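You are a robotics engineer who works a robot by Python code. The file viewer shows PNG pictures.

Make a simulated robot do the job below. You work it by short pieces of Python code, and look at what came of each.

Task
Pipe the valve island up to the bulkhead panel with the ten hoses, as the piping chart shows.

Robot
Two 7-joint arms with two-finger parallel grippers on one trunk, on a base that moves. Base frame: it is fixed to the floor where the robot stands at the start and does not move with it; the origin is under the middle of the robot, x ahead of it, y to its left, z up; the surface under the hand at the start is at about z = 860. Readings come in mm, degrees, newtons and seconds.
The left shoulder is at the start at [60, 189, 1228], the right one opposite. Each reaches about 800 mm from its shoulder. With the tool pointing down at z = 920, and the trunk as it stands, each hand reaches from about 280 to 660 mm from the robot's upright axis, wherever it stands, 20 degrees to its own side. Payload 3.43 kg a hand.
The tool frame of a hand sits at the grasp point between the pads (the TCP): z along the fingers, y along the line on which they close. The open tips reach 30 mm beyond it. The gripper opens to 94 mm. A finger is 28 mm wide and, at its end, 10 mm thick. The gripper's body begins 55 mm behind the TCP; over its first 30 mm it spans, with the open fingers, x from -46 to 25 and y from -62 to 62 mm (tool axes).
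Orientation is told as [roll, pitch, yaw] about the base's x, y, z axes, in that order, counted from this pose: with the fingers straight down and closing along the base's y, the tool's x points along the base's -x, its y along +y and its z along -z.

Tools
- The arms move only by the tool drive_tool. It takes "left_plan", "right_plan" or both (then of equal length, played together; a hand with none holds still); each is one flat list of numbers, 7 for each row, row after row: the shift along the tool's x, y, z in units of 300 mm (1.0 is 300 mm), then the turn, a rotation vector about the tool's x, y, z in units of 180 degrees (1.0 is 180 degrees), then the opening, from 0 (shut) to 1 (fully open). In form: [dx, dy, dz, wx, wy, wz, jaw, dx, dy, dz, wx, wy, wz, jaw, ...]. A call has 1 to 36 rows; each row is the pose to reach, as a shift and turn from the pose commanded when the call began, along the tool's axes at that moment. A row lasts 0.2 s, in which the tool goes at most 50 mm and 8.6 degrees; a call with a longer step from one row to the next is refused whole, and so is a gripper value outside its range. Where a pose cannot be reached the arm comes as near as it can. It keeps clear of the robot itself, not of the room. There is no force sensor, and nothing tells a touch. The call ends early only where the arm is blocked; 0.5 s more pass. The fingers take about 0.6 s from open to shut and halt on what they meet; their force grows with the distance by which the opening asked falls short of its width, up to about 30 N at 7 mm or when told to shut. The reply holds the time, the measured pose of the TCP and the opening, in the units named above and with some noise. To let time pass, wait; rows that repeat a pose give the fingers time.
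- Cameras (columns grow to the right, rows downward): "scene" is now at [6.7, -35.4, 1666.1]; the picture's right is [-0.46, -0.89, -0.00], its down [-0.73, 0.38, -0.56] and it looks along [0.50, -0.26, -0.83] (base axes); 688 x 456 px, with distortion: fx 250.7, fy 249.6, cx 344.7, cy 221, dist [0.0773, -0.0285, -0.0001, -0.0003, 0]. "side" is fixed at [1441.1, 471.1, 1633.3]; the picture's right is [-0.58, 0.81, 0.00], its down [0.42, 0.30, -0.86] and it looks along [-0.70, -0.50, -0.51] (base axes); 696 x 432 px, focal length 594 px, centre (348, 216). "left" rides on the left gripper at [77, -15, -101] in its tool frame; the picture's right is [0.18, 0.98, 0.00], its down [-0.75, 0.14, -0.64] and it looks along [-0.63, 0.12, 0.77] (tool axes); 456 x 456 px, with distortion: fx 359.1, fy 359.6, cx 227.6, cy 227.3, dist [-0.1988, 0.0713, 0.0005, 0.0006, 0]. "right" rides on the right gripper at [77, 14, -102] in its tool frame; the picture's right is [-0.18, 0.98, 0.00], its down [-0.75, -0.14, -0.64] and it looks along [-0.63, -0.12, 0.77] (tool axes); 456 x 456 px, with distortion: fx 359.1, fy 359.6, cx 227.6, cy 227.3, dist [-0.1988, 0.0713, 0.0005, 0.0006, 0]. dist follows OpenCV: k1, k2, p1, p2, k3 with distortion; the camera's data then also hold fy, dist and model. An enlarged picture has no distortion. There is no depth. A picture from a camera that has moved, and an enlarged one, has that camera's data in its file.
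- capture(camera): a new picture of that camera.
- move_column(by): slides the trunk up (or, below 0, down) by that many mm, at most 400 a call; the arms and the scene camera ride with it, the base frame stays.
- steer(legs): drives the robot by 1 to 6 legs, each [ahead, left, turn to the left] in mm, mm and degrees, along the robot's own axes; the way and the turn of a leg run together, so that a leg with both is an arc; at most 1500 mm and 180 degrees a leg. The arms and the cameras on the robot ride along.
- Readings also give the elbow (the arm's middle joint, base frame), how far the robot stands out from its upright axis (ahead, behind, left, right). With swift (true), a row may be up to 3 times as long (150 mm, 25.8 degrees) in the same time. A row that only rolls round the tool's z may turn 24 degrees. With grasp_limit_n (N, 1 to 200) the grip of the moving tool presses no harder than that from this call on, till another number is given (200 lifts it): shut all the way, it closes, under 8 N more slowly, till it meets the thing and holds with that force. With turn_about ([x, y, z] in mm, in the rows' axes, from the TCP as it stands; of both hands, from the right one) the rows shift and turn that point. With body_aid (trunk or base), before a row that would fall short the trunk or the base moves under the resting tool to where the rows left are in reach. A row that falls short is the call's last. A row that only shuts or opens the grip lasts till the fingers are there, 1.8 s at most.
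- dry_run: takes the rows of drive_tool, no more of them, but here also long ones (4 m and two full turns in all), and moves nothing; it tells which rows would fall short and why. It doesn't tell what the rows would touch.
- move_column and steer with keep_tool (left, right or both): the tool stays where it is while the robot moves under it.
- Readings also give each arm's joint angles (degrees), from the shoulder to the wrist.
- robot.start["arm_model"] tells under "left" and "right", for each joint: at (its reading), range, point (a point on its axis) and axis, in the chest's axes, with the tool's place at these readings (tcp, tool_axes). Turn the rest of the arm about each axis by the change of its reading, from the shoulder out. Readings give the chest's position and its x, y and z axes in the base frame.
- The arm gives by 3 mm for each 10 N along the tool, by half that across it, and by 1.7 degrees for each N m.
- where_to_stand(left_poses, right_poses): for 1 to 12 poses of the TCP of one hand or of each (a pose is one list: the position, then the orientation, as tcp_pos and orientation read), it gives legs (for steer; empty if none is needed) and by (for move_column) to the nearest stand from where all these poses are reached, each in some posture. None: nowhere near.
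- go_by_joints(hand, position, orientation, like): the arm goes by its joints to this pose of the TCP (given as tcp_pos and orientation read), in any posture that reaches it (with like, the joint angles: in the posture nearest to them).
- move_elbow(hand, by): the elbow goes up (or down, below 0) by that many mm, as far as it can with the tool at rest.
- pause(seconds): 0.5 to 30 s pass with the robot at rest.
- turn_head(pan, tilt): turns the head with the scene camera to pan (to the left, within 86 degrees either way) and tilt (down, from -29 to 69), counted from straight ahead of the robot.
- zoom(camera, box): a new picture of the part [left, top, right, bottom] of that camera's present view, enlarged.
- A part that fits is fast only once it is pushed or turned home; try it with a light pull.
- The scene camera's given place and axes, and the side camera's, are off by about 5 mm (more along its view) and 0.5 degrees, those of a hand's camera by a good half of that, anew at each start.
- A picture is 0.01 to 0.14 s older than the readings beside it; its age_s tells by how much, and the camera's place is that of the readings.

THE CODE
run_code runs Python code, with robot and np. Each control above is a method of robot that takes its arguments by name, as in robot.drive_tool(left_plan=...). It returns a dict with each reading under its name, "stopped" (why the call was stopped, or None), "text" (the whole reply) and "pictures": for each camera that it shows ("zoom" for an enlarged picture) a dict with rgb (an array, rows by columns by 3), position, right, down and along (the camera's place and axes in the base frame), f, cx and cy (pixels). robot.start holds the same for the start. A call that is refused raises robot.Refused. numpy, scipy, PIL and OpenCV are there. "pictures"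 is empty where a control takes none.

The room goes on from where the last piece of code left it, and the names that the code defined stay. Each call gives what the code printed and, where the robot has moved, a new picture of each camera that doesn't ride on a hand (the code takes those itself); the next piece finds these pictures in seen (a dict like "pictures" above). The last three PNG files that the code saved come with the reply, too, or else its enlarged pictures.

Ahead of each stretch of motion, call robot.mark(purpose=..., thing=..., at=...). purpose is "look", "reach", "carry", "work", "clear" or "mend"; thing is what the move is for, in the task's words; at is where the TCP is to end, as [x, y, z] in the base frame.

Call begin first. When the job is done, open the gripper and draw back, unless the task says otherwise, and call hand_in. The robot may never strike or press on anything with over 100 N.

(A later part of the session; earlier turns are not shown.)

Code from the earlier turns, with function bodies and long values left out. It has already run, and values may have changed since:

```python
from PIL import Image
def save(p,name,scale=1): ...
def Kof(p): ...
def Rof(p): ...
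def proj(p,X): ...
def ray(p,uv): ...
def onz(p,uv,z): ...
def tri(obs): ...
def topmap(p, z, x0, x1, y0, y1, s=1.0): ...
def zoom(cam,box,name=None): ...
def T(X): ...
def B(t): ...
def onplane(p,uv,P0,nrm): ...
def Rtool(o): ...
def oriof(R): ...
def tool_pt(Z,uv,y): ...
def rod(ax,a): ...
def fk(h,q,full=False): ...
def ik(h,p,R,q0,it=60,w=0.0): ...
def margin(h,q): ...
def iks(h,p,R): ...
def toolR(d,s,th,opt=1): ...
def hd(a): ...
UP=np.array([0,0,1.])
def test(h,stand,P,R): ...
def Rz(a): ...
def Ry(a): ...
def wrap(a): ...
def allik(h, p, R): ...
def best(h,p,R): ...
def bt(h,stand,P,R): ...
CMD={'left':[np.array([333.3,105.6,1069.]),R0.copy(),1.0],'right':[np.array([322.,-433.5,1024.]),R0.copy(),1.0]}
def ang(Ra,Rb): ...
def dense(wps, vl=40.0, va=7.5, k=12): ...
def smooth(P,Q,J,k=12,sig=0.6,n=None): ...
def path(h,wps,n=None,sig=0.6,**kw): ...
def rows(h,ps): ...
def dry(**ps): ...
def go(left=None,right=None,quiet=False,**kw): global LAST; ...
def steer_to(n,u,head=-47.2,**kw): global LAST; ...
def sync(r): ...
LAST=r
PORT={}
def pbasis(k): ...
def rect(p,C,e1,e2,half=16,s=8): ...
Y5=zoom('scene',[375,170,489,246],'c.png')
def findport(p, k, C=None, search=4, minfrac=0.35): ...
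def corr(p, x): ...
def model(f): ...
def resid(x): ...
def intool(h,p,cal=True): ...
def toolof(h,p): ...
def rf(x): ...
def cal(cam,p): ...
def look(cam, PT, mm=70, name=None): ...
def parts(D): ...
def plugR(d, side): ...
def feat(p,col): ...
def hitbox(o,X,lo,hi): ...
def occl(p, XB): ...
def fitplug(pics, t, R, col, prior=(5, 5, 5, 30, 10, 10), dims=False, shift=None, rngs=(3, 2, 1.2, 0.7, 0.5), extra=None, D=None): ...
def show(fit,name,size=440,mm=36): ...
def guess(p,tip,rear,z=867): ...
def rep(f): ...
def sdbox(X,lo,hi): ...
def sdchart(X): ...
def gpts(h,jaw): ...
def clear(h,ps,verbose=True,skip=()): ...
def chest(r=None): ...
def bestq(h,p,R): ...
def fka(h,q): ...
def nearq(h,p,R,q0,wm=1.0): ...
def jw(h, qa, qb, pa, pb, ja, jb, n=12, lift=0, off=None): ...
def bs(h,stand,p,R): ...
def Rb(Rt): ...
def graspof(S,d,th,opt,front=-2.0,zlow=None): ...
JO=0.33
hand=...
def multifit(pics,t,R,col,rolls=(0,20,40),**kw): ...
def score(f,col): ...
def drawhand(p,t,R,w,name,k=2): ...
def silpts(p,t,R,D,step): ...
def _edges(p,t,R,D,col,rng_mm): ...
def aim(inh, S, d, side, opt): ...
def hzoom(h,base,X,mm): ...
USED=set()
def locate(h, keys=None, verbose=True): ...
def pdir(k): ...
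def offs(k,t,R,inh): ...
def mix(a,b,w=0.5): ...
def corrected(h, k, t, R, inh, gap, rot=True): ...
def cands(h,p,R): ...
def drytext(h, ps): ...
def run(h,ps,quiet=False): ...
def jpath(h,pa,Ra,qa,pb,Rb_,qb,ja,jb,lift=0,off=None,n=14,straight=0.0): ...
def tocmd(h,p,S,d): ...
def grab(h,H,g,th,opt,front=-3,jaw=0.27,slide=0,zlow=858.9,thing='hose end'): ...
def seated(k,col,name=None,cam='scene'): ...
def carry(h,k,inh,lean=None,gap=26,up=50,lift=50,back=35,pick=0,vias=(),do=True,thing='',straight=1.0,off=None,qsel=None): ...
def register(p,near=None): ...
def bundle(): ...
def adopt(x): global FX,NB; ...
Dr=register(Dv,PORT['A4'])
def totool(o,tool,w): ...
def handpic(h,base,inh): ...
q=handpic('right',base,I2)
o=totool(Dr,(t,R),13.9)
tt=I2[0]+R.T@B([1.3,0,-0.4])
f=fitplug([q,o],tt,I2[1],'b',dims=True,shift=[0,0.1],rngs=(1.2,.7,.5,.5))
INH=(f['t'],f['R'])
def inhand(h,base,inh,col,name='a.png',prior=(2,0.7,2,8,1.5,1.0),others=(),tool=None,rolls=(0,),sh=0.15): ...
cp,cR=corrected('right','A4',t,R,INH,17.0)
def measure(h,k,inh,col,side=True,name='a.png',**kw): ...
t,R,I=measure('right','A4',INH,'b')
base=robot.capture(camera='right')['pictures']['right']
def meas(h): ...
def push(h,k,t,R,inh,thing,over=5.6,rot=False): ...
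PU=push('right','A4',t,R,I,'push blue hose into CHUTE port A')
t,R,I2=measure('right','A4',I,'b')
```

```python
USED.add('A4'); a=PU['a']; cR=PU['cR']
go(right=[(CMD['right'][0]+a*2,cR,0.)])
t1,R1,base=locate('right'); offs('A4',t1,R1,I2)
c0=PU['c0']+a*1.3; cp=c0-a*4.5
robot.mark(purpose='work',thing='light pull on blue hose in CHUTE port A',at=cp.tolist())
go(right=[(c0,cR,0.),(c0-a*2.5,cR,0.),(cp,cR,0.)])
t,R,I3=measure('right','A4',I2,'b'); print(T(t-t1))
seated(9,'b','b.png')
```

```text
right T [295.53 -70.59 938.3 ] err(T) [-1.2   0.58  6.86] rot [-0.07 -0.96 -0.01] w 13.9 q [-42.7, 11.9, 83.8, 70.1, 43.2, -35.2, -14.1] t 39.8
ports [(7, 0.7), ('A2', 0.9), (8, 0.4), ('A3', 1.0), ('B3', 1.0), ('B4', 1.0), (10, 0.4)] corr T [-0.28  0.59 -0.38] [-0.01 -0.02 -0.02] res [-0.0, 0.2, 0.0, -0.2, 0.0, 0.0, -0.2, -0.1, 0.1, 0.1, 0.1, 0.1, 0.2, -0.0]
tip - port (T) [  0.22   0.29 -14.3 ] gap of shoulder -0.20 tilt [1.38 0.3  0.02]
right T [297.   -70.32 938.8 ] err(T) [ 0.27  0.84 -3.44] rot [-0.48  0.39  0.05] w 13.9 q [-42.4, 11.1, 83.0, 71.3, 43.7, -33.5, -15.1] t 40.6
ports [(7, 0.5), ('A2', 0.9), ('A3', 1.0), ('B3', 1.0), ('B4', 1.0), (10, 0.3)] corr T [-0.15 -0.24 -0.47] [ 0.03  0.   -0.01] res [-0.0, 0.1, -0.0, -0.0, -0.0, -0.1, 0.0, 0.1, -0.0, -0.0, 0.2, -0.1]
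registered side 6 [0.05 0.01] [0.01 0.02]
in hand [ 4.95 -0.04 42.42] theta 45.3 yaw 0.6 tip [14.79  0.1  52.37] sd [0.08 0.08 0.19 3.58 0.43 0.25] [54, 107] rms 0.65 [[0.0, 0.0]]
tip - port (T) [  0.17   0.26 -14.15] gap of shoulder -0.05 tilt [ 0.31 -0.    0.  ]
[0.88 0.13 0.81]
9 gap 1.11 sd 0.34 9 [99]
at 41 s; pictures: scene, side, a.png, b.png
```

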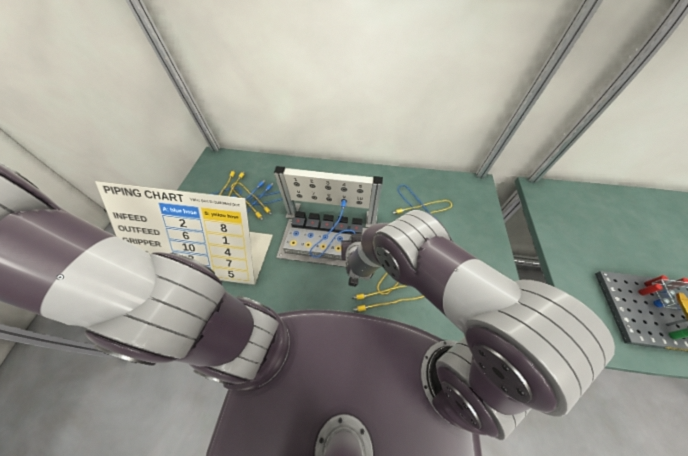

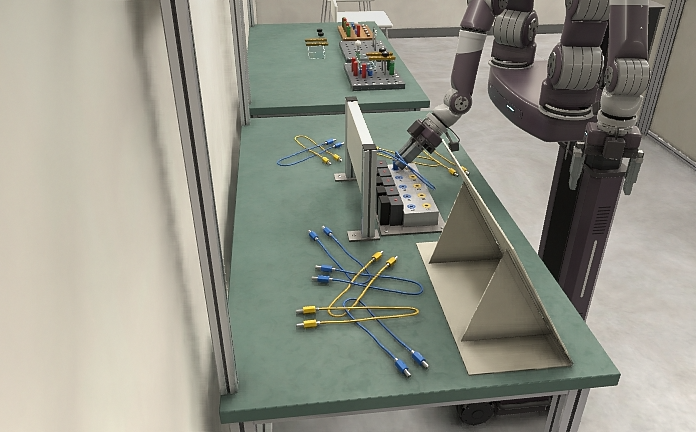

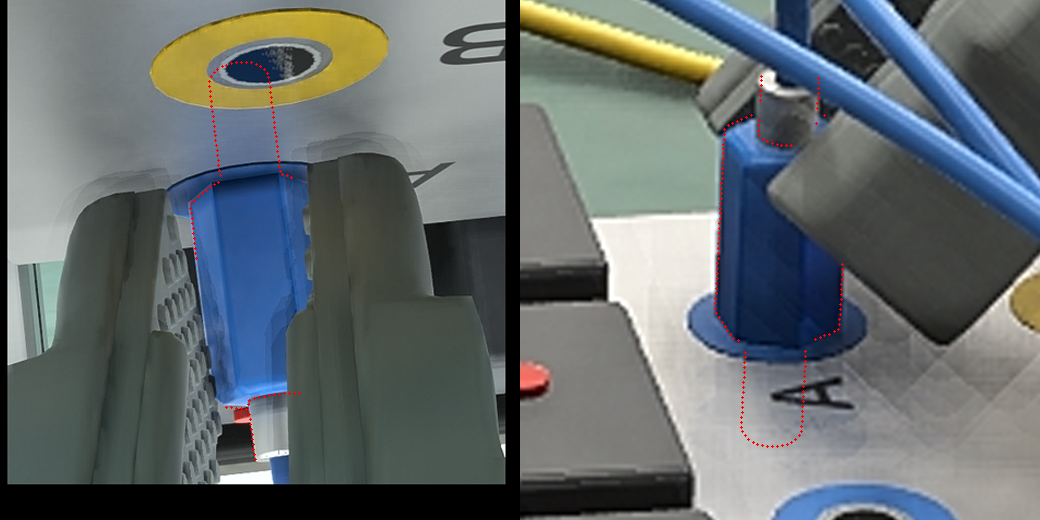

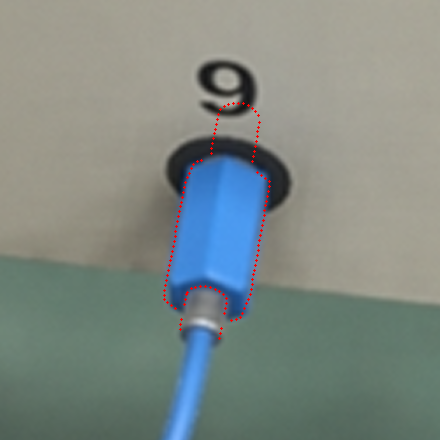

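```python
Ps=look('scene',[135,-125,868],name='a.png'); Pd=look('side',[135,-125,868],name='b.png')
```

```text
at 41 s; pictures: a.png, b.png
```

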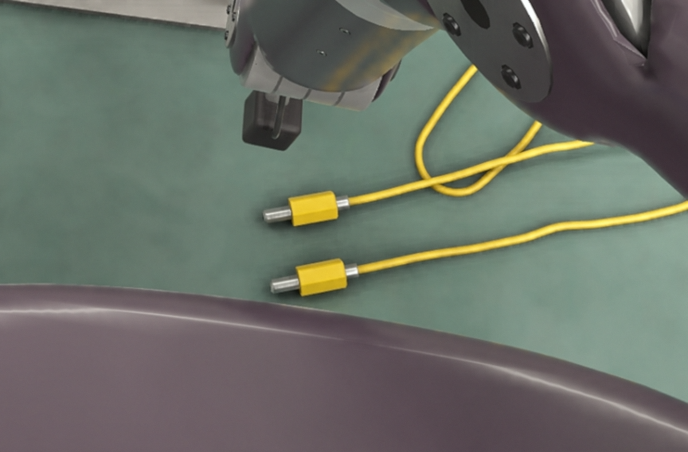

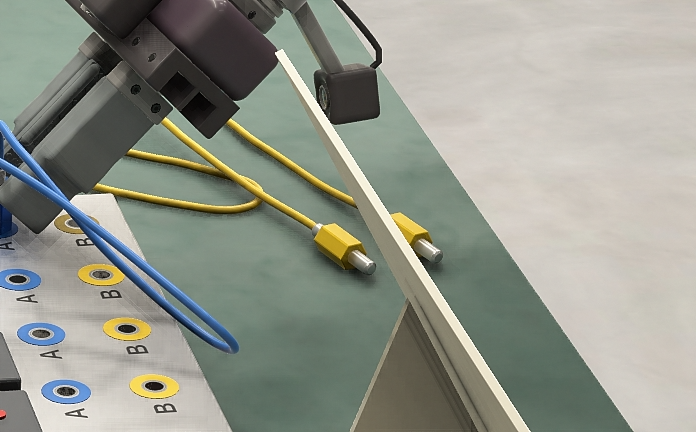

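```python
ZP=866.0
def onplug(pics,tip,rear,col,name='a.png',z=ZP,sz=1.0):
    t_,R_=guess(pics[0],tip,rear,z=z)
    f=multifit(pics,t_,R_,col,prior=(5,5,sz,30,3,15),shift=[0]+[1.5]*(len(pics)-1),rngs=(4,3,2,1.2,.7,.5)); rep(f)
    if name: show(f,name)
    return f
fa=onplug([Ps],(272,286),(358,270),'y'); fb=onplug([Ps,Pd],(263,216),(349,202),'y','b.png')
for f in (fa,fb):
    gp,gR=graspof(f['t'],f['R'][:,0],45,1,front=-3); print(bestq('right',gp,gR),bestq('right',gp+UP*80,gR))
print(LAST['right_joint angles'])
```

```text
shoulder T [ 106.22 -101.79  866.37] head 108.9 pitch -0.3 roll 44.1 sd [ 0.24  1.3   0.94 21.    1.88  2.78] sh [[0.0, 0.0]] [140] rms 0.72
shoulder T [141.34 -93.93 865.88] head 107.2 pitch -0.6 roll 50.6 sd [0.24 0.96 0.64 5.64 0.48 0.41] sh [[-0.0, -0.0], [0.1, -0.5]] [131, 124] rms 0.65
[(11, [-5, 39, 55, 101, 90, 43, -20]), (23, [-5, 56, 27, 119, -81, -44, 148])] [(11, [-5, 38, 28, 128, 90, 43, -20]), (13, [-5, 43, 20, 133, -88, -43, 157])]
[(11, [-5, 47, 40, 105, 91, 44, -17]), (17, [-5, 64, 11, 123, -83, -44, 154])] [(11, [-5, 45, 15, 130, 89, 44, -14]), (9, [-5, -2, 86, 83, -114, -49, -162])]
[-42.4, 11.1, 83.0, 71.3, 43.7, -33.5, -15.1]
at 41 s; pictures: a.png, b.png
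```

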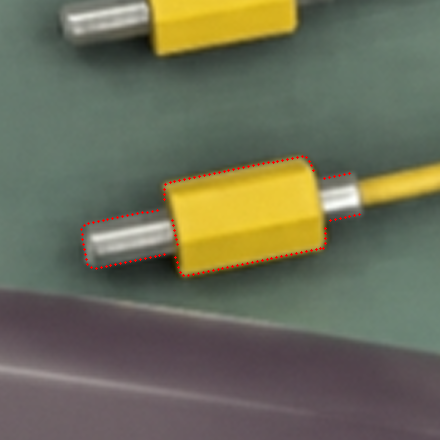

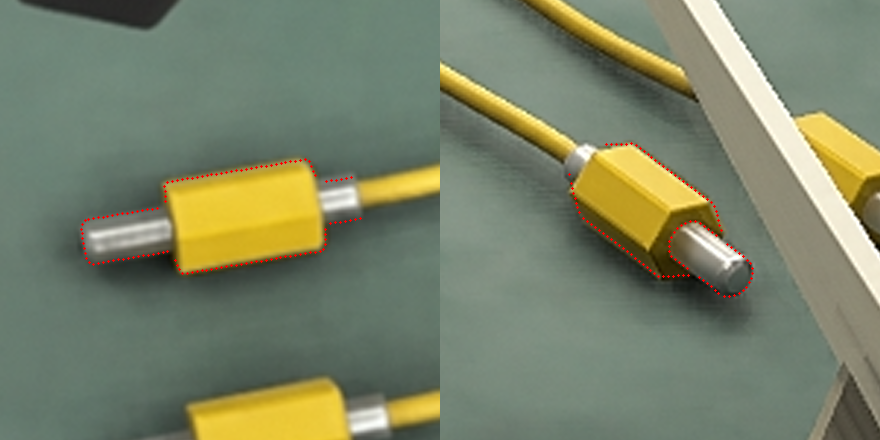

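```python
def reach(h,f,th,opt,col,rel=None,out=50,outv=None,hover=38,lift=30,qsel=None,pick=0,straight=1.0,off=None,do=True,thing='',relthing='',front=-3,jaw=JO,high=40,name='a.png'):
    gp,gR=graspof(f['t'],f['R'][:,0],th,opt,front=front); pre=gp+UP*hover; pb=pre+UP*high
    if rel is not None:
        c0,cR=rel; head=[(c0,cR,0.),(c0,cR,0.27)]; pa=c0-cR[:,2]*out+(0 if outv is None else B(outv)); w=[(pa,cR,0.3)]; st_=head[-1]
    else:
        head=[]; pa,cR,_=CMD[h]; w=[]; st_=tuple(CMD[h])
        if outv is not None: pa=pa+B(outv); w=[(pa,cR,CMD[h][2])]
    qa,m=nearq(h,pa,cR,LAST[h+'_joint angles'],wm=0.2); print('from',np.round(qa),'to',bestq(h,gp,gR))
    qb=cands(h,pb,gR)[pick] if qsel is None else nearq(h,pb,gR,qsel)[0]
    w+=jpath(h,pa,cR,qa,pb,gR,qb,(w[-1][2] if w else st_[2]),jaw,lift=lift,straight=straight,off=off)+[(pre,gR,jaw,0.7)]
    ps=smooth(*dense([st_]+w)); cl=clear(h,ps[3:] if rel is not None else ps); d=drytext(h,head+ps+[(gp,gR,jaw)]); print(len(ps),d)
    print(np.array([T(p[0]) for p in ps[::3]]).round().tolist())
    if not(do and d.startswith('every') and min([v[0] for v in cl.values()]+[99])>4): return None
    if head:
        robot.mark(purpose='clear',thing=relthing,at=pa.tolist()); go(quiet=True,**{h:head})
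    robot.mark(purpose='reach',thing=thing,at=gp.tolist()); r=run(h,ps)
    if r['stopped']: return None
    return relook(h,f,col,name)
def relook(h,f,col,name='a.png'):
    H=hand(h,look(h,T(f['t']-8*f['R'][:,0]),90))
    g=multifit([H],f['t'],f['R'],col,prior=(8,8,1.5,10,3,10),rngs=(8,5,3,2,1.2,.7,.5)); rep(g); show(g,name,600,48)
    return H,g
res=reach('right',fa,45,1,'y',rel=(c0,cR),qsel=[-5,39,55,101,90,43,-20],thing='yellow hose for CHUTE B, first end',relthing='blue hose in CHUTE port A')
```

```text
from [-46.   2.  80.  86.  45. -36. -12.] to [(11, [-5, 39, 55, 101, 90, 43, -20]), (23, [-5, 56, 27, 119, -81, -44, 148])]
clearance<25: {}
22 right hand would fall short: row 13, 14, 15, 16, 17, 18, 19, 20, 21, 22, 23, 24, 25 (row 13: joint 5 at its end (1 is at the shoulder); short by 11.0 mm and 9.0 degrees; another posture of the arm reaches the last pose; with body_aid the robot looks for a place from which the rows are in reach)
[[289.0, -73.0, 945.0], [247.0, -83.0, 982.0], [221.0, -93.0, 995.0], [196.0, -103.0, 1001.0], [170.0, -113.0, 998.0], [144.0, -123.0, 987.0], [121.0, -132.0, 968.0], [117.0, -134.0, 929.0]]
at 41 s; pictures: scene, side
```

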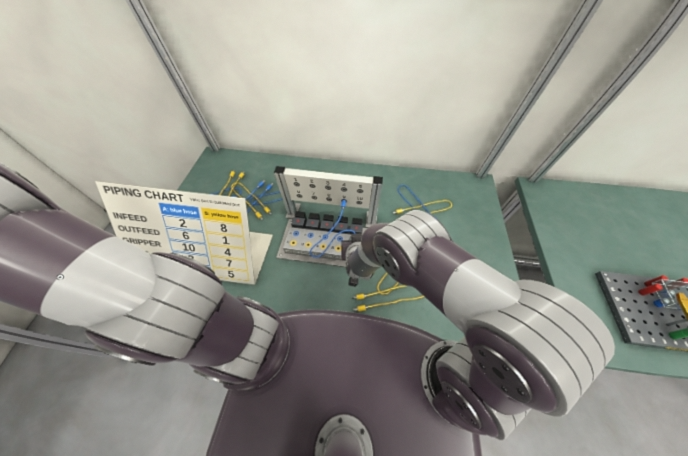

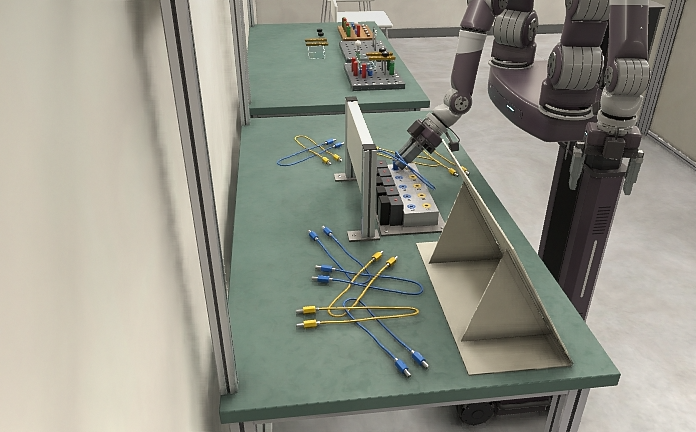

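```python
def qlist(h,p,R,qa,qsel=None):
    if qsel is not None: return [nearq(h,p,R,qsel)[0]]
    b=bestq(h,p,R); same=0 if qa[5]>0 else 1
    return [np.array(b[i][1],float) for i in (same,1-same) if b[i][0]>2]
def search(h,start,pre_w,pa,Ra,qa,pb,Rb_,qbs,ja,jb,post_w,tail,head=(),lift=30,off=None,vl=40,skip=3,minc=4,straights=(1,0.6,0.3,0)):
    for qb in qbs:
        for stt in straights:
            w=list(pre_w)+jpath(h,pa,Ra,qa,pb,Rb_,qb,ja,jb,lift=lift,straight=stt,off=off)+list(post_w)
            ps=smooth(*dense([start]+w,vl=vl)); cl=clear(h,ps[skip:],False); mc=min([v[0] for v in cl.values()]+[99])
            if mc<minc: print(' q',qb.round(),stt,'too close',cl); continue
            d=drytext(h,list(head)+ps+list(tail))
            if d.startswith('every'):
                print(' OK q',qb.round(),stt,len(ps),cl); print(np.array([T(p[0]) for p in ps[::3]]).round().tolist()); return ps
            print(' q',qb.round(),stt,d[d.find('('):][:95])
    return None
def reach(h,f,th,opt,col,rel=None,out=50,outv=None,hover=38,lift=30,qsel=None,off=None,do=True,thing='',relthing='',front=-3,jaw=JO,high=40,name='a.png',**kw):
    gp,gR=graspof(f['t'],f['R'][:,0],th,opt,front=front); pre=gp+UP*hover; pb=pre+UP*high
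    if rel is not None:
        c0,cR=rel; head=[(c0,cR,0.),(c0,cR,0.27)]; pa=c0-cR[:,2]*out+(0 if outv is None else B(outv)); w=[(pa,cR,0.3)]; st_=head[-1]
    else:
        head=[]; pa,cR,_=CMD[h]; w=[]; st_=tuple(CMD[h])
        if outv is not None: pa=pa+B(outv); w=[(pa,cR,CMD[h][2])]
    qa,m=nearq(h,pa,cR,LAST[h+'_joint angles'],wm=0.2); print('from',np.round(qa),'to',bestq(h,gp,gR))
    ps=search(h,st_,w,pa,cR,qa,pb,gR,qlist(h,pb,gR,qa,qsel),(w[-1][2] if w else st_[2]),jaw,[(pre,gR,jaw,0.7)],[(gp,gR,jaw)],head,lift,off,skip=3 if head else 0,**kw)
    if not do or ps is None: return ps
    if head:
        robot.mark(purpose='clear',thing=relthing,at=pa.tolist()); go(quiet=True,**{h:head})
    robot.mark(purpose='reach',thing=thing,at=gp.tolist()); r=run(h,ps)
    if r['stopped']: return None
    return relook(h,f,col,name)
def carry(h,k,inh,lean=None,gap=24,up=50,lift=50,back=35,do=True,thing='',off=None,qsel=None,upv=None,**kw):
    a=pdir(k); side=(B(hd(180 if lean is None else lean)) if isinstance(k,str) else B([0,np.sin(np.radians(lean or 0)),np.cos(np.radians(lean or 0))]))
    tp,tR=aim(inh,B(PORT[k])-a*gap,a,side,0); p0,Rc,_=CMD[h]
    pa=p0+UP*up+(0 if upv is None else B(upv)); qa,m=nearq(h,pa,Rc,LAST[h+'_joint angles'],wm=0.2); pb=tp-a*back
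    print('from',np.round(qa),'to',bestq(h,tp,tR))
    ps=search(h,tuple(CMD[h]),[(pa,Rc,0.)],pa,Rc,qa,pb,tR,qlist(h,pb,tR,qa,qsel),0.,0.,[(tp,tR,0.,0.5)],[(tp+a*(gap+6),tR,0.)],lift=lift,off=off,vl=34,skip=2,**kw)
    if not do or ps is None: return ps
    robot.mark(purpose='carry',thing=thing,at=tp.tolist()); r=run(h,ps); return not r['stopped']
res=reach('right',fa,45,1,'y',rel=(c0,cR),thing='yellow hose for CHUTE B, first end',relthing='blue hose in CHUTE port A')
```

```text
from [-46.   2.  80.  86.  45. -36. -12.] to [(11, [-5, 39, 55, 101, 90, 43, -20]), (23, [-5, 56, 27, 119, -81, -44, 148])]
 OK q [ -5.  43.  21. 132. -88. -43. 157.] 1 22 {}
[[289.0, -73.0, 945.0], [242.0, -85.0, 985.0], [212.0, -97.0, 998.0], [185.0, -107.0, 1001.0], [162.0, -116.0, 995.0], [140.0, -125.0, 984.0], [120.0, -133.0, 968.0], [117.0, -134.0, 929.0]]
right T [ 115.81 -133.82  931.9 ] err(T) [-1.39 -0.03  2.5 ] rot [0.17 0.13 0.04] w 30.8 q [-4.6, 39.9, 39.9, 116.1, -87.9, -43.6, 157.4] t 46.0
shoulder T [ 105.02 -100.75  867.28] head 108.9 pitch -3.1 roll 59.5 sd [0.17 0.44 0.51 4.62 0.79 0.84] sh [[-0.0, 0.0]] [186] rms 0.59
at 46 s; pictures: scene, side, a.png
```

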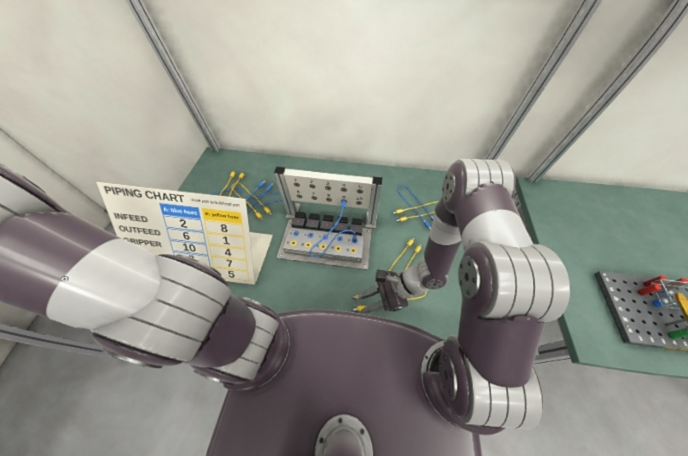

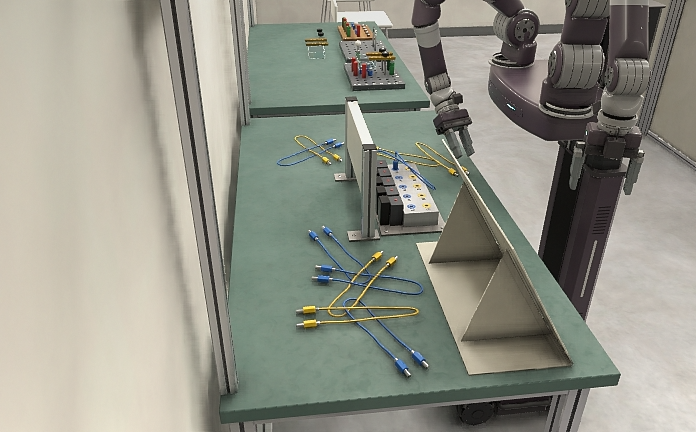

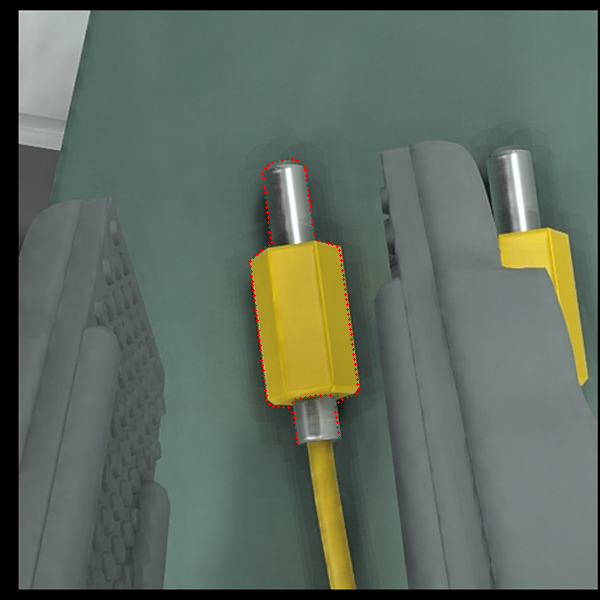

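```python
H,g=res
INH=grab('right',H,g,45,1,jaw=0.27,zlow=858.4,thing='yellow hose for CHUTE B, first end')
base=robot.capture(camera='right')['pictures']['right']; INH=inhand('right',base,INH,'y',rolls=(0,20,40))
if 10<LAST['right_width']<16:
    ok=carry('right','B4',INH,lean=-170,thing='yellow hose end to CHUTE port B')
    if ok is True:
        save(robot.capture(camera='right')['pictures']['right'],'b.png',1.3)
        t,R,I=measure('right','B4',INH,'y')
```

```text
5 every row is in reach
right T [ 117.33 -134.54  891.1 ] err(T) [-0.35 -0.89  1.8 ] rot [0.28 0.1  0.  ] w 13.6 q [-4.6, 47.9, 41.8, 108.7, -85.4, -43.8, 153.8] t 47.6
in hand [ 6.41  0.11 42.13] theta 46.7 yaw 1.0 tip [16.    0.36 52.33] sd [0.25 0.59 0.44 3.88 0.62 0.76] [88] rms 0.54 []
from [ -5.  41.  35. 120. -87. -43. 157.] to [(8, [-47, 3, 82, 81, -131, 33, 163]), (40, [-47, 23, 53, 102, 38, -42, -3])]
 OK q [-47.  21.  44. 112.  40. -40.  -5.] 1 22 {}
[[118.0, -134.0, 898.0], [130.0, -128.0, 958.0], [154.0, -117.0, 990.0], [179.0, -106.0, 1013.0], [205.0, -95.0, 1022.0], [233.0, -82.0, 1016.0], [260.0, -70.0, 993.0], [261.0, -70.0, 964.0]]
right T [258.81 -68.89 966.  ] err(T) [-1.85  0.84  1.84] rot [ 0.15 -0.01  0.1 ] w 13.5 q [-47.3, 21.6, 53.9, 102.1, 38.9, -41.4, -3.5] t 52.3
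ports [(7, 1.0), ('A2', 0.8), ('B2', 0.7), (8, 1.0), ('A3', 1.0), ('B3', 1.0), ('B4', 1.0), (10, 0.5)] corr T [0.35 0.6  0.38] [-0.01 -0.05  0.  ] res [-0.1, 0.1, -0.0, -0.1, 0.0, 0.0, 0.2, -0.0, 0.0, -0.0, -0.1, 0.0, 0.0, 0.0, -0.0, 0.1]
registered side 6 [0.05 0.01] [0.01 0.01]
in hand [ 6.16  0.06 41.95] theta 44.9 yaw 1.2 tip [16.08  0.34 51.83] sd [0.08 0.14 0.09 3.36 0.21 0.31] [92, 114] rms 0.55 [[0.0, 0.1]]
tip - port (T) [-1.85  1.5  11.3 ] gap of shoulder 25.40 tilt [-1.76 -0.14  0.03]
at 52 s; pictures: scene, side, b.png, a.png
```

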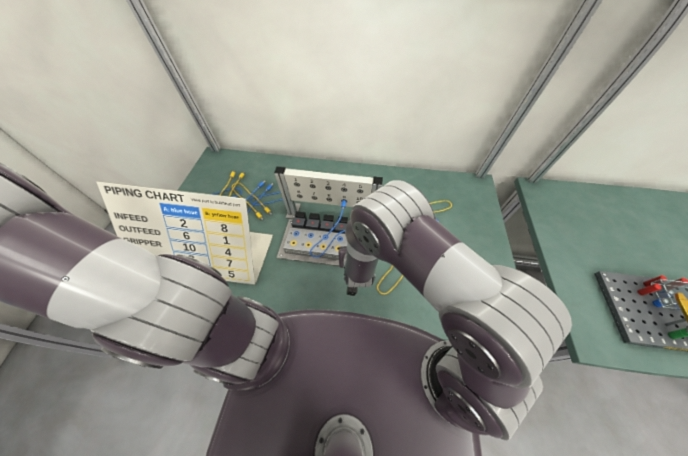

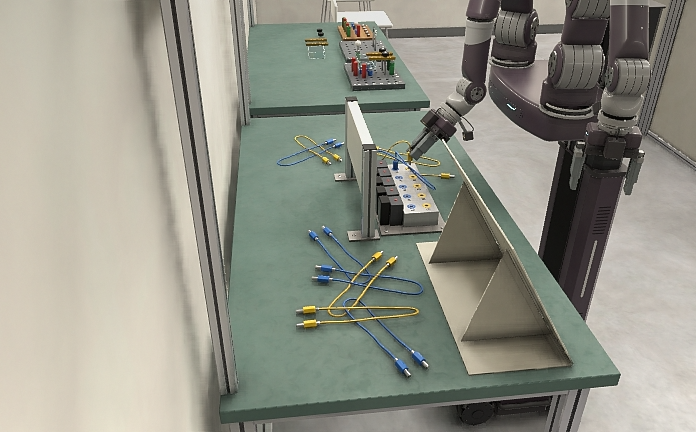

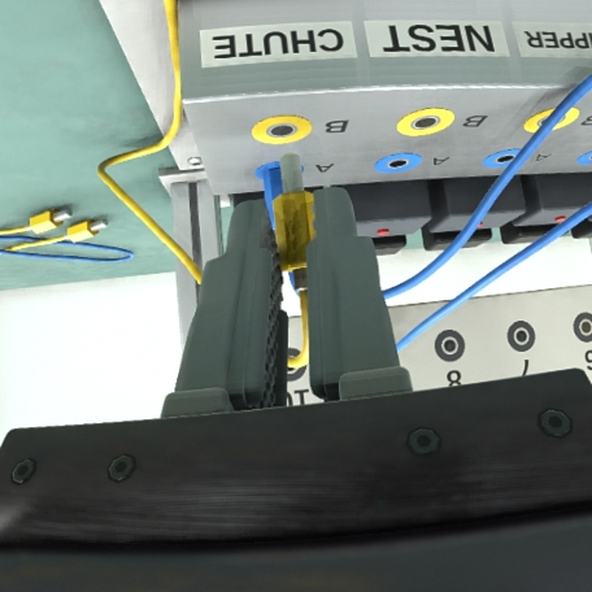

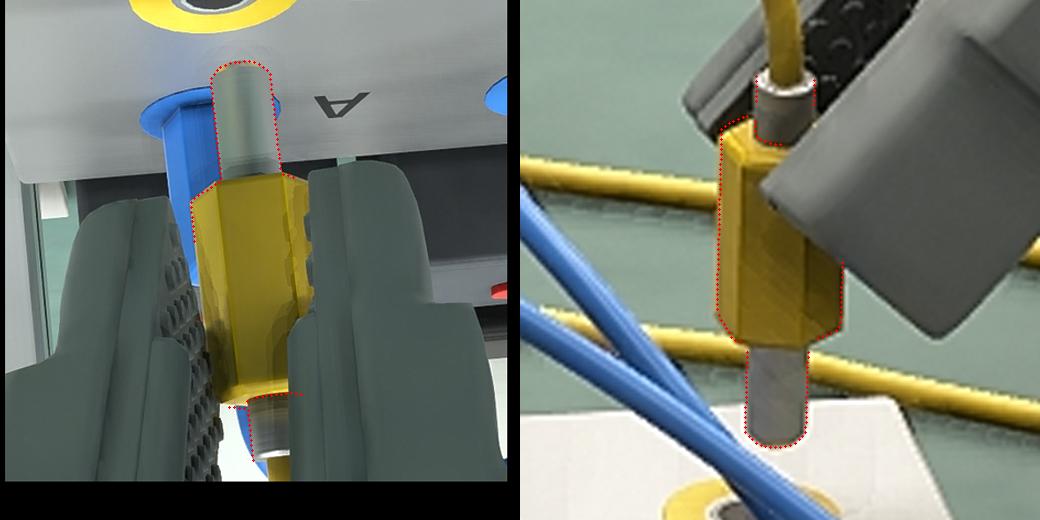

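```python
CMD['right'][0]=CMD['right'][0]+B([-0.9,0.9,1.3])
def push(h,k,t,R,inh,thing,over=5.5,rot=False):
    a=pdir(k); g0=-(t+R@inh[0]-B(PORT[k]))@a; e0=meas(h)-CMD[h][0]; g1=min(g0,16.5)
    c1,cR=corrected(h,k,t,R,inh,g1,rot=rot); cg=lambda g: c1+a*(g1-g)
    robot.mark(purpose='work',thing=thing,at=cg(0).tolist())
    go(quiet=True,**{h:[(c1,cR,0.),(cg(15.3),cR,0.),(cg(13.3),cR,0.),(cg(10.7),cR,0.),(cg(8),cR,0.)]})
    lag=-(meas(h)-CMD[h][0]-e0)@a; print('halfway lag %.1f'%lag)
    if lag>4.3 or LAST['stopped']: print('NOT ENTERED'); return None
    go(quiet=True,**{h:[(cg(g),cR,0.) for g in (4.5,1,-2.5,-over)]})
    lag=-(meas(h)-CMD[h][0]-e0)@a; print('home lag %.1f'%lag,'w',LAST[h+'_width'])
    return dict(c0=cg(0),cR=cR,a=a,e0=e0,k=k)
def insert(h,k,t,R,I,col,what,side=None,pull=4.0):
    side=isinstance(k,str) if side is None else side
    e,d=t+R@(I[0]+14.1*I[1][:,0])-B(PORT[k]),R@I[1][:,0]; a=pdir(k)
    if -(e@a)>5 or np.linalg.norm(e-a*(e@a))>2 or np.degrees(np.linalg.norm(d-a))>1.2:
        cp,cR=corrected(h,k,t,R,I,17.5)
        robot.mark(purpose='carry',thing=what,at=cp.tolist()); go(quiet=True,**{h:path(h,[(cp,cR,0.)],vl=10,sig=0.35)})
        t,R,I2=measure(h,k,I,col,side=side); I=I2 if side else mix(I,I2)
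        e=t+R@(I[0]+14.1*I[1][:,0])-B(PORT[k])
        if np.linalg.norm(e-a*(e@a))>2.5: print('still far off'); return None
    PU=push(h,k,t,R,I,'push '+what)
    if PU is None: return None
    USED.add(k); t,R,I2=measure(h,k,I,col,side=side); gap=-(t+R@I2[0]-B(PORT[k]))@a; gap0=-(t+R@I[0]-B(PORT[k]))@a
    print('GAP %.2f (with the earlier in-hand pose %.2f)'%(gap,gap0)); PU.update(t=t,R=R,I=I2,gap=gap,gap0=gap0)
    if min(gap,gap0)>0.6 or max(gap,gap0)>1.5: print('NOT HOME?'); return PU
    return tug(h,PU,what,pull)
def tug(h,PU,what,pull=4.0):
    c0,cR,a=PU['c0'],PU['cR'],PU['a']; robot.mark(purpose='work',thing='light pull on '+what,at=(c0-a*pull).tolist())
    go(quiet=True,**{h:[(c0,cR,0.),(c0-a*pull*0.6,cR,0.),(c0-a*pull,cR,0.)]})
    t,R,base=locate(h,verbose=False); I=PU['I']; mv=-((t+R@I[0])-(PU['t']+PU['R']@I[0]))@a
    print('pull: moved out %.2f'%mv,'lag %.1f'%((meas(h)-CMD[h][0]-PU['e0'])@a)); PU['mv']=mv; PU['rel']=(c0,cR); return PU
PU=insert('right','B4',t,R,I,'y','yellow hose into CHUTE port B')
```

```text
ports [(7, 1.0), ('A2', 0.9), ('B2', 0.6), (8, 1.0), ('A3', 1.0), ('B3', 1.0), ('B4', 0.9), (10, 0.5)] corr T [-0.86  0.21 -0.44] [-0.02  0.   -0.01] res [-0.4, 0.0, 0.1, -0.1, 0.1, 0.1, 0.3, 0.0, 0.1, -0.1, -0.1, -0.0, -0.2, 0.1, 0.3, -0.0]
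registered side 6 [0.05 0.01] [0.01 0.02]
in hand [ 6.2   0.07 41.97] theta 44.8 yaw 1.1 tip [16.13  0.34 51.84] sd [0.08 0.15 0.09 3.39 0.21 0.32] [93, 114] rms 0.55 [[0.0, 0.1]]
tip - port (T) [ 0.3  -0.41  3.03] gap of shoulder 17.13 tilt [-0.1  -0.04  0.  ]
halfway lag 0.5
home lag 4.3 w 13.5
ports [(7, 0.9), ('B2', 0.6), (8, 0.7), ('A3', 1.0), ('B3', 1.0), (10, 0.7)] corr T [-0.18  0.18  0.17] [ 0.09 -0.04  0.12] res [-0.0, 0.0, 0.1, 0.1, 0.0, 0.2, -0.2, -0.3, 0.0, 0.1, 0.2, -0.1]
registered side 6 [0.05 0.01] [0.01 0.02]
in hand [ 6.27  0.17 41.73] theta 44.4 yaw 1.3 tip [16.27  0.48 51.53] sd [0.1  0.19 0.13 4.14 0.32 0.44] [41, 84] rms 0.72 [[-0.0, 0.1]]
tip - port (T) [ -0.06   0.2  -14.36] gap of shoulder -0.26 tilt [0.27 0.22 0.  ]
GAP -0.26 (with the earlier in-hand pose -0.37)
pull: moved out 1.69 lag 1.5
at 57 s; pictures: scene, side, a.png
```

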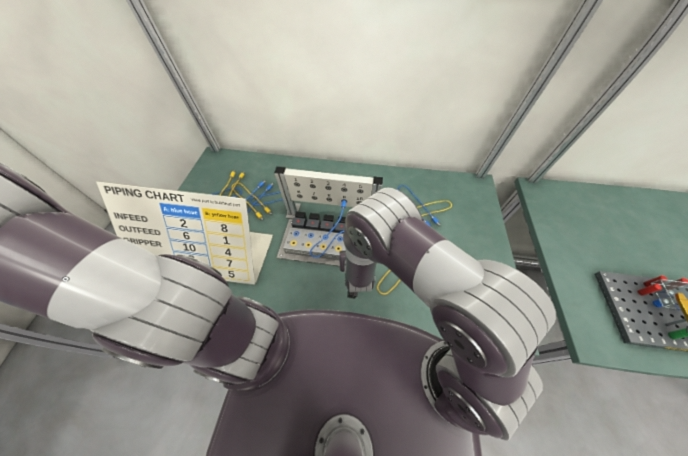

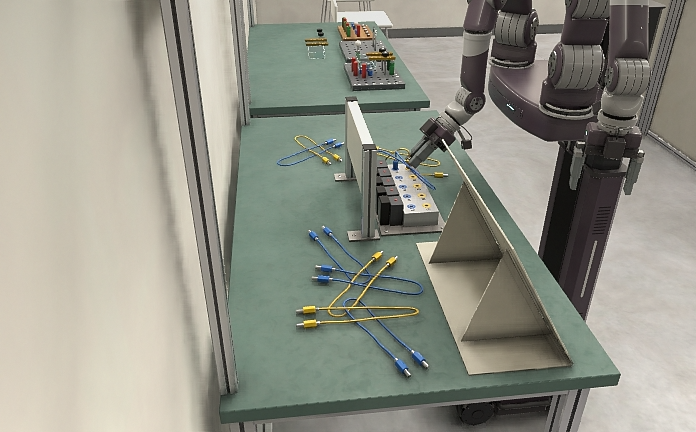

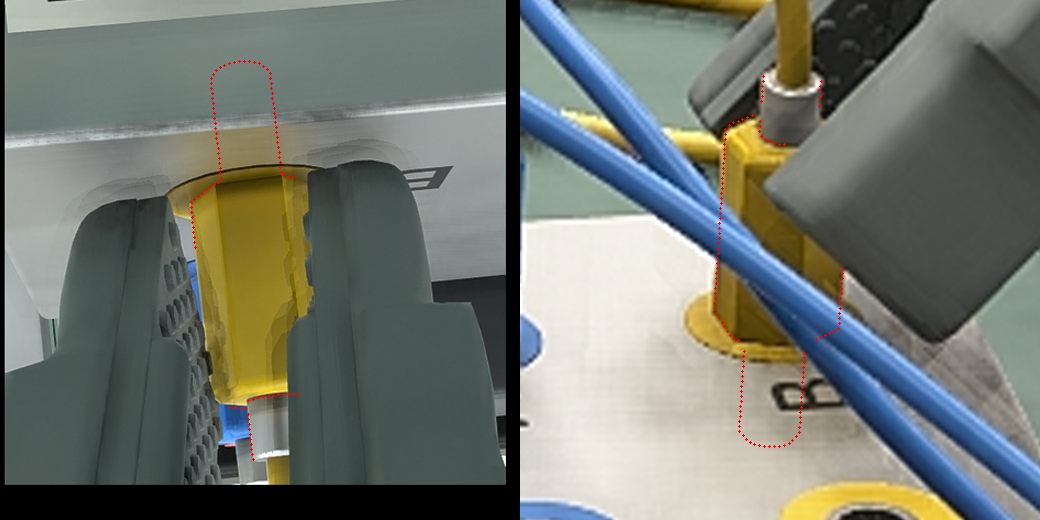

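```python
t,R,I3=measure('right','B4',PU['I'],'y'); print(LAST['right_width'],T(meas('right')-CMD['right'][0]),T(PU['e0']))
look('side',PORT['B4']+[0,0,10],name='b.png')
```

```text
ports [(7, 0.8), ('A2', 0.9), ('B2', 0.6), (8, 0.7), ('A3', 1.0), ('B3', 1.0), (10, 0.6)] corr T [-0.22 -0.45 -1.07] [-0.08  0.03  0.02] res [-0.1, 0.1, 0.0, -0.2, 0.1, 0.1, 0.0, 0.1, -0.2, -0.2, 0.1, 0.2, 0.3, -0.0]
registered side 6 [0.05 0.01] [0.01 0.02]
in hand [ 6.44  0.21 41.7 ] theta 44.1 yaw 1.3 tip [16.49  0.52 51.44] sd [0.08 0.18 0.14 4.06 0.32 0.42] [44, 81] rms 0.70 [[0.0, 0.0]]
tip - port (T) [ -0.39   0.12 -12.76] gap of shoulder 1.33 tilt [-1.55 -0.02  0.02]
13.5 [ 0.14  0.63 -1.27] [1.07 0.31 0.2 ]
at 57 s; pictures: a.png, b.png
```

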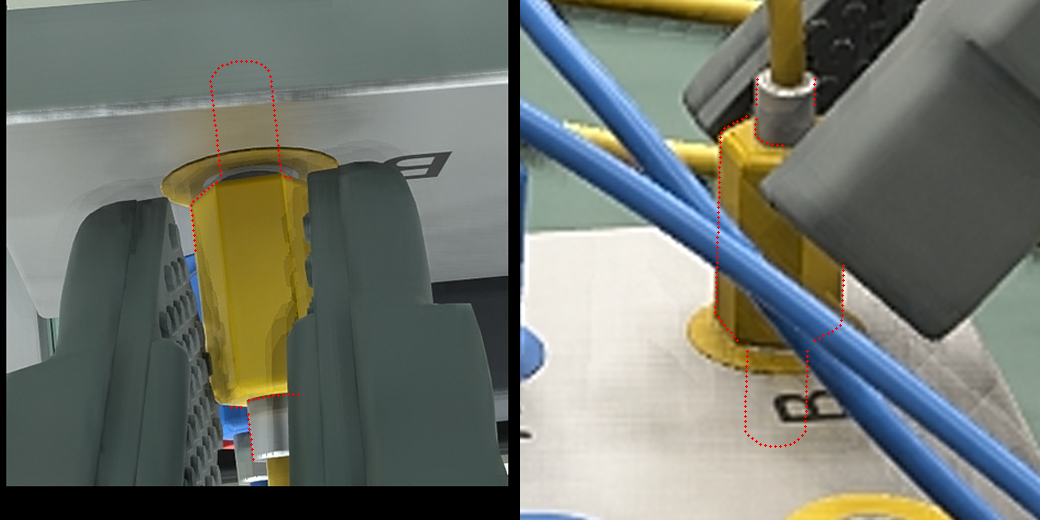

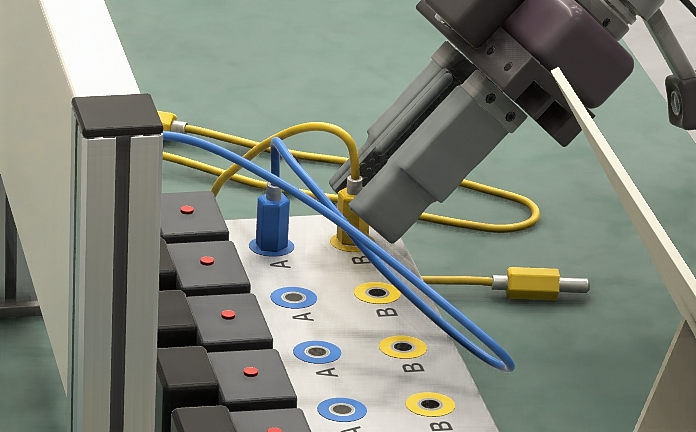

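```python
c0,cR,a=PU['c0'],PU['cR'],PU['a']; I=I3
def probe(h,k,gs,c0,cR,a,I):
    go(quiet=True,**{h:[(c0-a*g,cR,0.) for g in gs]}); t,R,base=locate(h,verbose=False)
    S=t+R@I[0]-B(PORT[k]); print('cmd gap',gs[-1],'gap %.2f'%(-S@a),'lat',T(S-a*(S@a)),'tilt',np.degrees(T(R@I[1][:,0]-a)))
robot.mark(purpose='mend',thing='press yellow hose home in CHUTE port B',at=c0.tolist())
probe('right','B4',[1,-1.2],c0,cR,a,I)
probe('right','B4',[-4.5,-7.5,-7.5],c0,cR,a,I)
robot.mark(purpose='work',thing='light pull on yellow hose in CHUTE port B',at=c0.tolist())
probe('right','B4',[-2,1,3.8],c0,cR,a,I)
```

```text
cmd gap -1.2 gap 1.65 lat [-0.12  0.16  0.  ] tilt [-0.69  0.1   0.  ]
cmd gap -7.5 gap -0.36 lat [-0.04  0.25  0.  ] tilt [0.14 0.23 0.  ]
cmd gap 3.8 gap 1.15 lat [0.11 0.21 0.  ] tilt [-1.4  -0.03  0.02]
at 59 s; pictures: scene, side, 327_zoom.png, 328_zoom.png, 329_zoom.png
```

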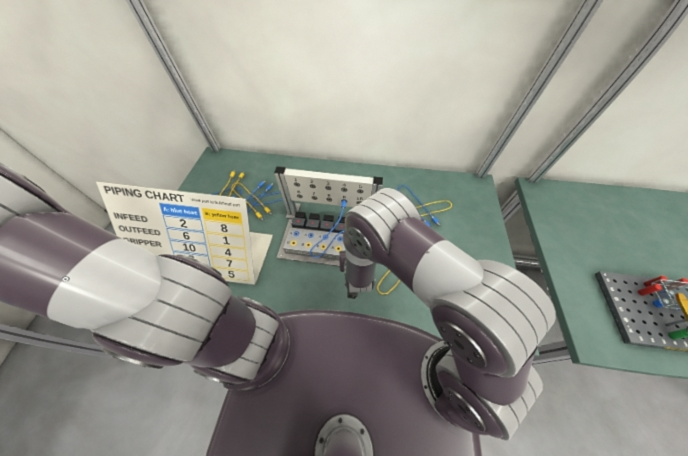

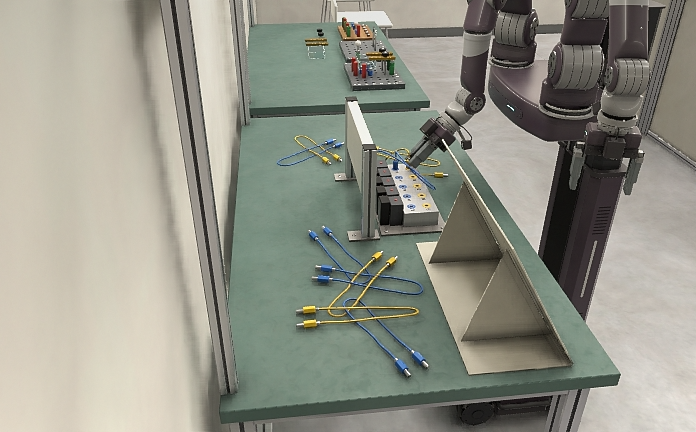

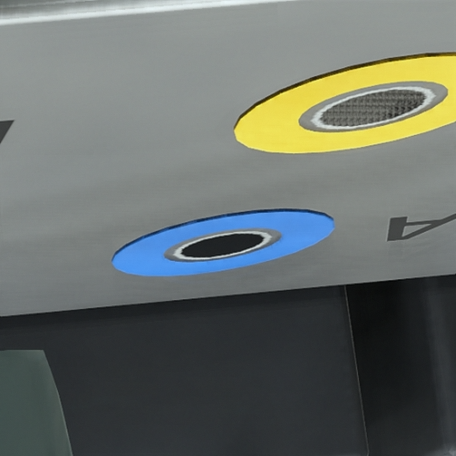

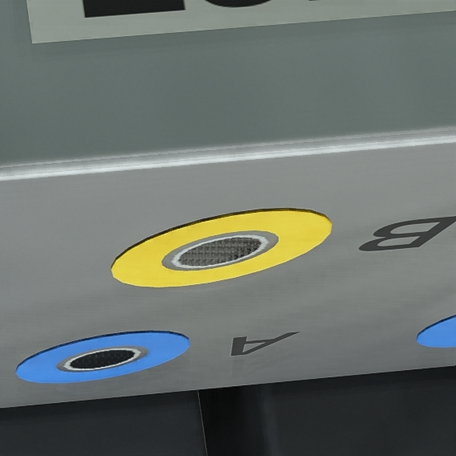

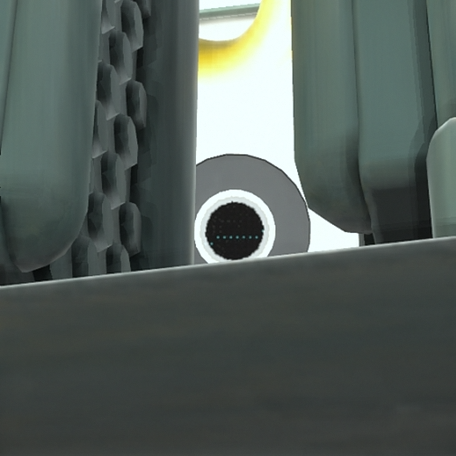

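```python
robot.mark(purpose='mend',thing='press yellow hose home in CHUTE port B',at=c0.tolist())
probe('right','B4',[0,-3.5,-6.5,-6.5],c0,cR,a,I)
robot.mark(purpose='work',thing='light pull on yellow hose in CHUTE port B',at=c0.tolist())
probe('right','B4',[-2,0.5,1.8],c0,cR,a,I)
probe('right','B4',[3.0],c0,cR,a,I)
Image.new('RGB',(8,8)).save('a.png')
```

```text
cmd gap -6.5 gap -0.39 lat [0.06 0.29 0.  ] tilt [0.17 0.25 0.  ]
cmd gap 1.8 gap -0.14 lat [0.08 0.22 0.  ] tilt [-1.24 -0.03  0.01]
cmd gap 3.0 gap 0.63 lat [0.18 0.23 0.  ] tilt [-1.36  0.02  0.02]
at 61 s; pictures: scene, side, a.png
```

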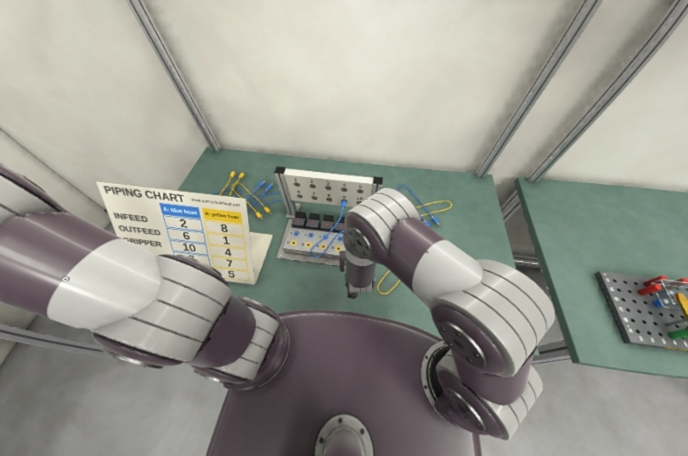

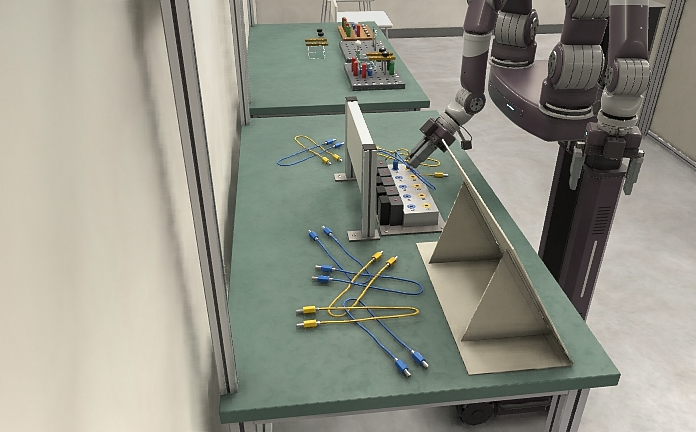

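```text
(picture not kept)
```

```python
robot.mark(purpose='work',thing='press yellow hose home in CHUTE port B',at=c0.tolist())
probe('right','B4',[-0.5,-3.5,-6,-6],c0,cR,a,I)
Y5c=cal('scene',Y5)
fb1=onplug([Y5c],(345,349),(304,297),'b','a.png'); fb2=onplug([Y5c],(391,324),(348,273),'b','b.png')
fc1=onplug([Y5c],(119,253),(185,236),'y',None); fc2=onplug([Y5c],(141,298),(207,281),'y',None)
for nm,f in (('Bb1',fb1),('Bb2',fb2),('Yc1',fc1),('Yc2',fc2)):
    gp,gR=graspof(f['t'],f['R'][:,0],43,1,front=-3); res_=[]
    for n in (-60,-30,0,30):
        for u in range(-200,161,40):
            b=bs('right',(n,u,1227),gp,gR); b2=bs('right',(n,u,1227),gp+UP*80,gR)
            for i in (0,1): res_.append((min(b[i][0],b2[i][0]),n,u,b[i][1]))
    res_.sort(key=lambda x:-x[0]); print(nm); [print('  ',x) for x in res_[:6]]
```

```text
cmd gap -6 gap -0.32 lat [-0.03  0.28  0.  ] tilt [-0.05  0.16  0.  ]
shoulder T [ 444.41 -333.99  865.97] head -146.8 pitch 1.1 roll -23.9 sd [ 0.48  0.65  0.99 11.57  1.83  1.88] sh [[0.0, -0.0]] [110] rms 0.63
shoulder T [ 467.83 -363.84  865.5 ] head -145.9 pitch 0.7 roll 37.9 sd [ 0.42  0.18  0.99 11.35  2.21  0.65] sh [[0.0, -0.0]] [111] rms 0.66
shoulder T [ 496.55 -210.66  865.35] head 114.6 pitch -1.3 roll 30.0 sd [ 1.08  2.56  0.83 11.47  1.3   2.88] sh [[0.0, 0.0]] [105] rms 0.80
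shoulder T [ 461.72 -226.32  865.94] head 114.8 pitch 0.2 roll 28.1 sd [ 0.65  1.17  0.96 11.27  1.58  2.2 ] sh [[0.0, 0.0]] [109] rms 0.77
Bb1
   (18, 30, 160, [23, 84, 15, 28, 145, -81, 139])
   (17, 30, 120, [19, 82, 8, 46, 146, -76, 146])
   (15, 0, 120, [18, 94, 8, 17, 148, -90, 138])
   (15, 30, 80, [15, 80, 7, 53, 148, -75, 150])
   (14, 0, 80, [14, 87, 10, 31, 150, -85, 145])
   (12, 30, 40, [10, 77, 11, 54, 151, -74, 154])
Bb2
   (16, 30, 80, [17, 87, 11, 31, 148, -84, 142])
   (14, 30, 40, [13, 82, 14, 36, 150, -82, 147])
   (14, 30, 120, [21, 96, 5, 19, 146, -89, 135])
   (11, 0, 0, [8, 96, 9, 14, 153, -96, 143])
   (11, 30, 0, [8, 82, 9, 45, 152, -80, 152])
   (9, 30, -40, [4, 82, 6, 50, 155, -79, 155])
Yc1
   (28, 30, -200, [-2, 63, 36, 45, -135, -64, -143])
   (26, 0, -200, [-2, 75, 18, 47, -137, -67, -140])
   (25, 30, -160, [2, 63, 36, 45, -138, -66, -145])
   (24, -30, -200, [-2, 83, 19, 26, -139, -76, -131])
   (24, 0, -160, [2, 75, 18, 47, -139, -69, -142])
   (22, -30, -160, [2, 84, 14, 33, -141, -76, -135])
Yc2
   (27, 0, -200, [-1, 61, 39, 43, -137, -65, -144])
   (27, 30, -200, [-1, 50, 60, 33, -136, -65, -144])
   (25, -30, -200, [-1, 72, 24, 44, -138, -68, -141])
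   (24, -60, -200, [-1, 81, 20, 29, -140, -75, -134])
   (24, 0, -160, [4, 64, 32, 50, -139, -65, -147])
   (24, 30, -160, [4, 52, 55, 39, -139, -65, -147])
at 62 s; pictures: scene, side, a.png, b.png
```

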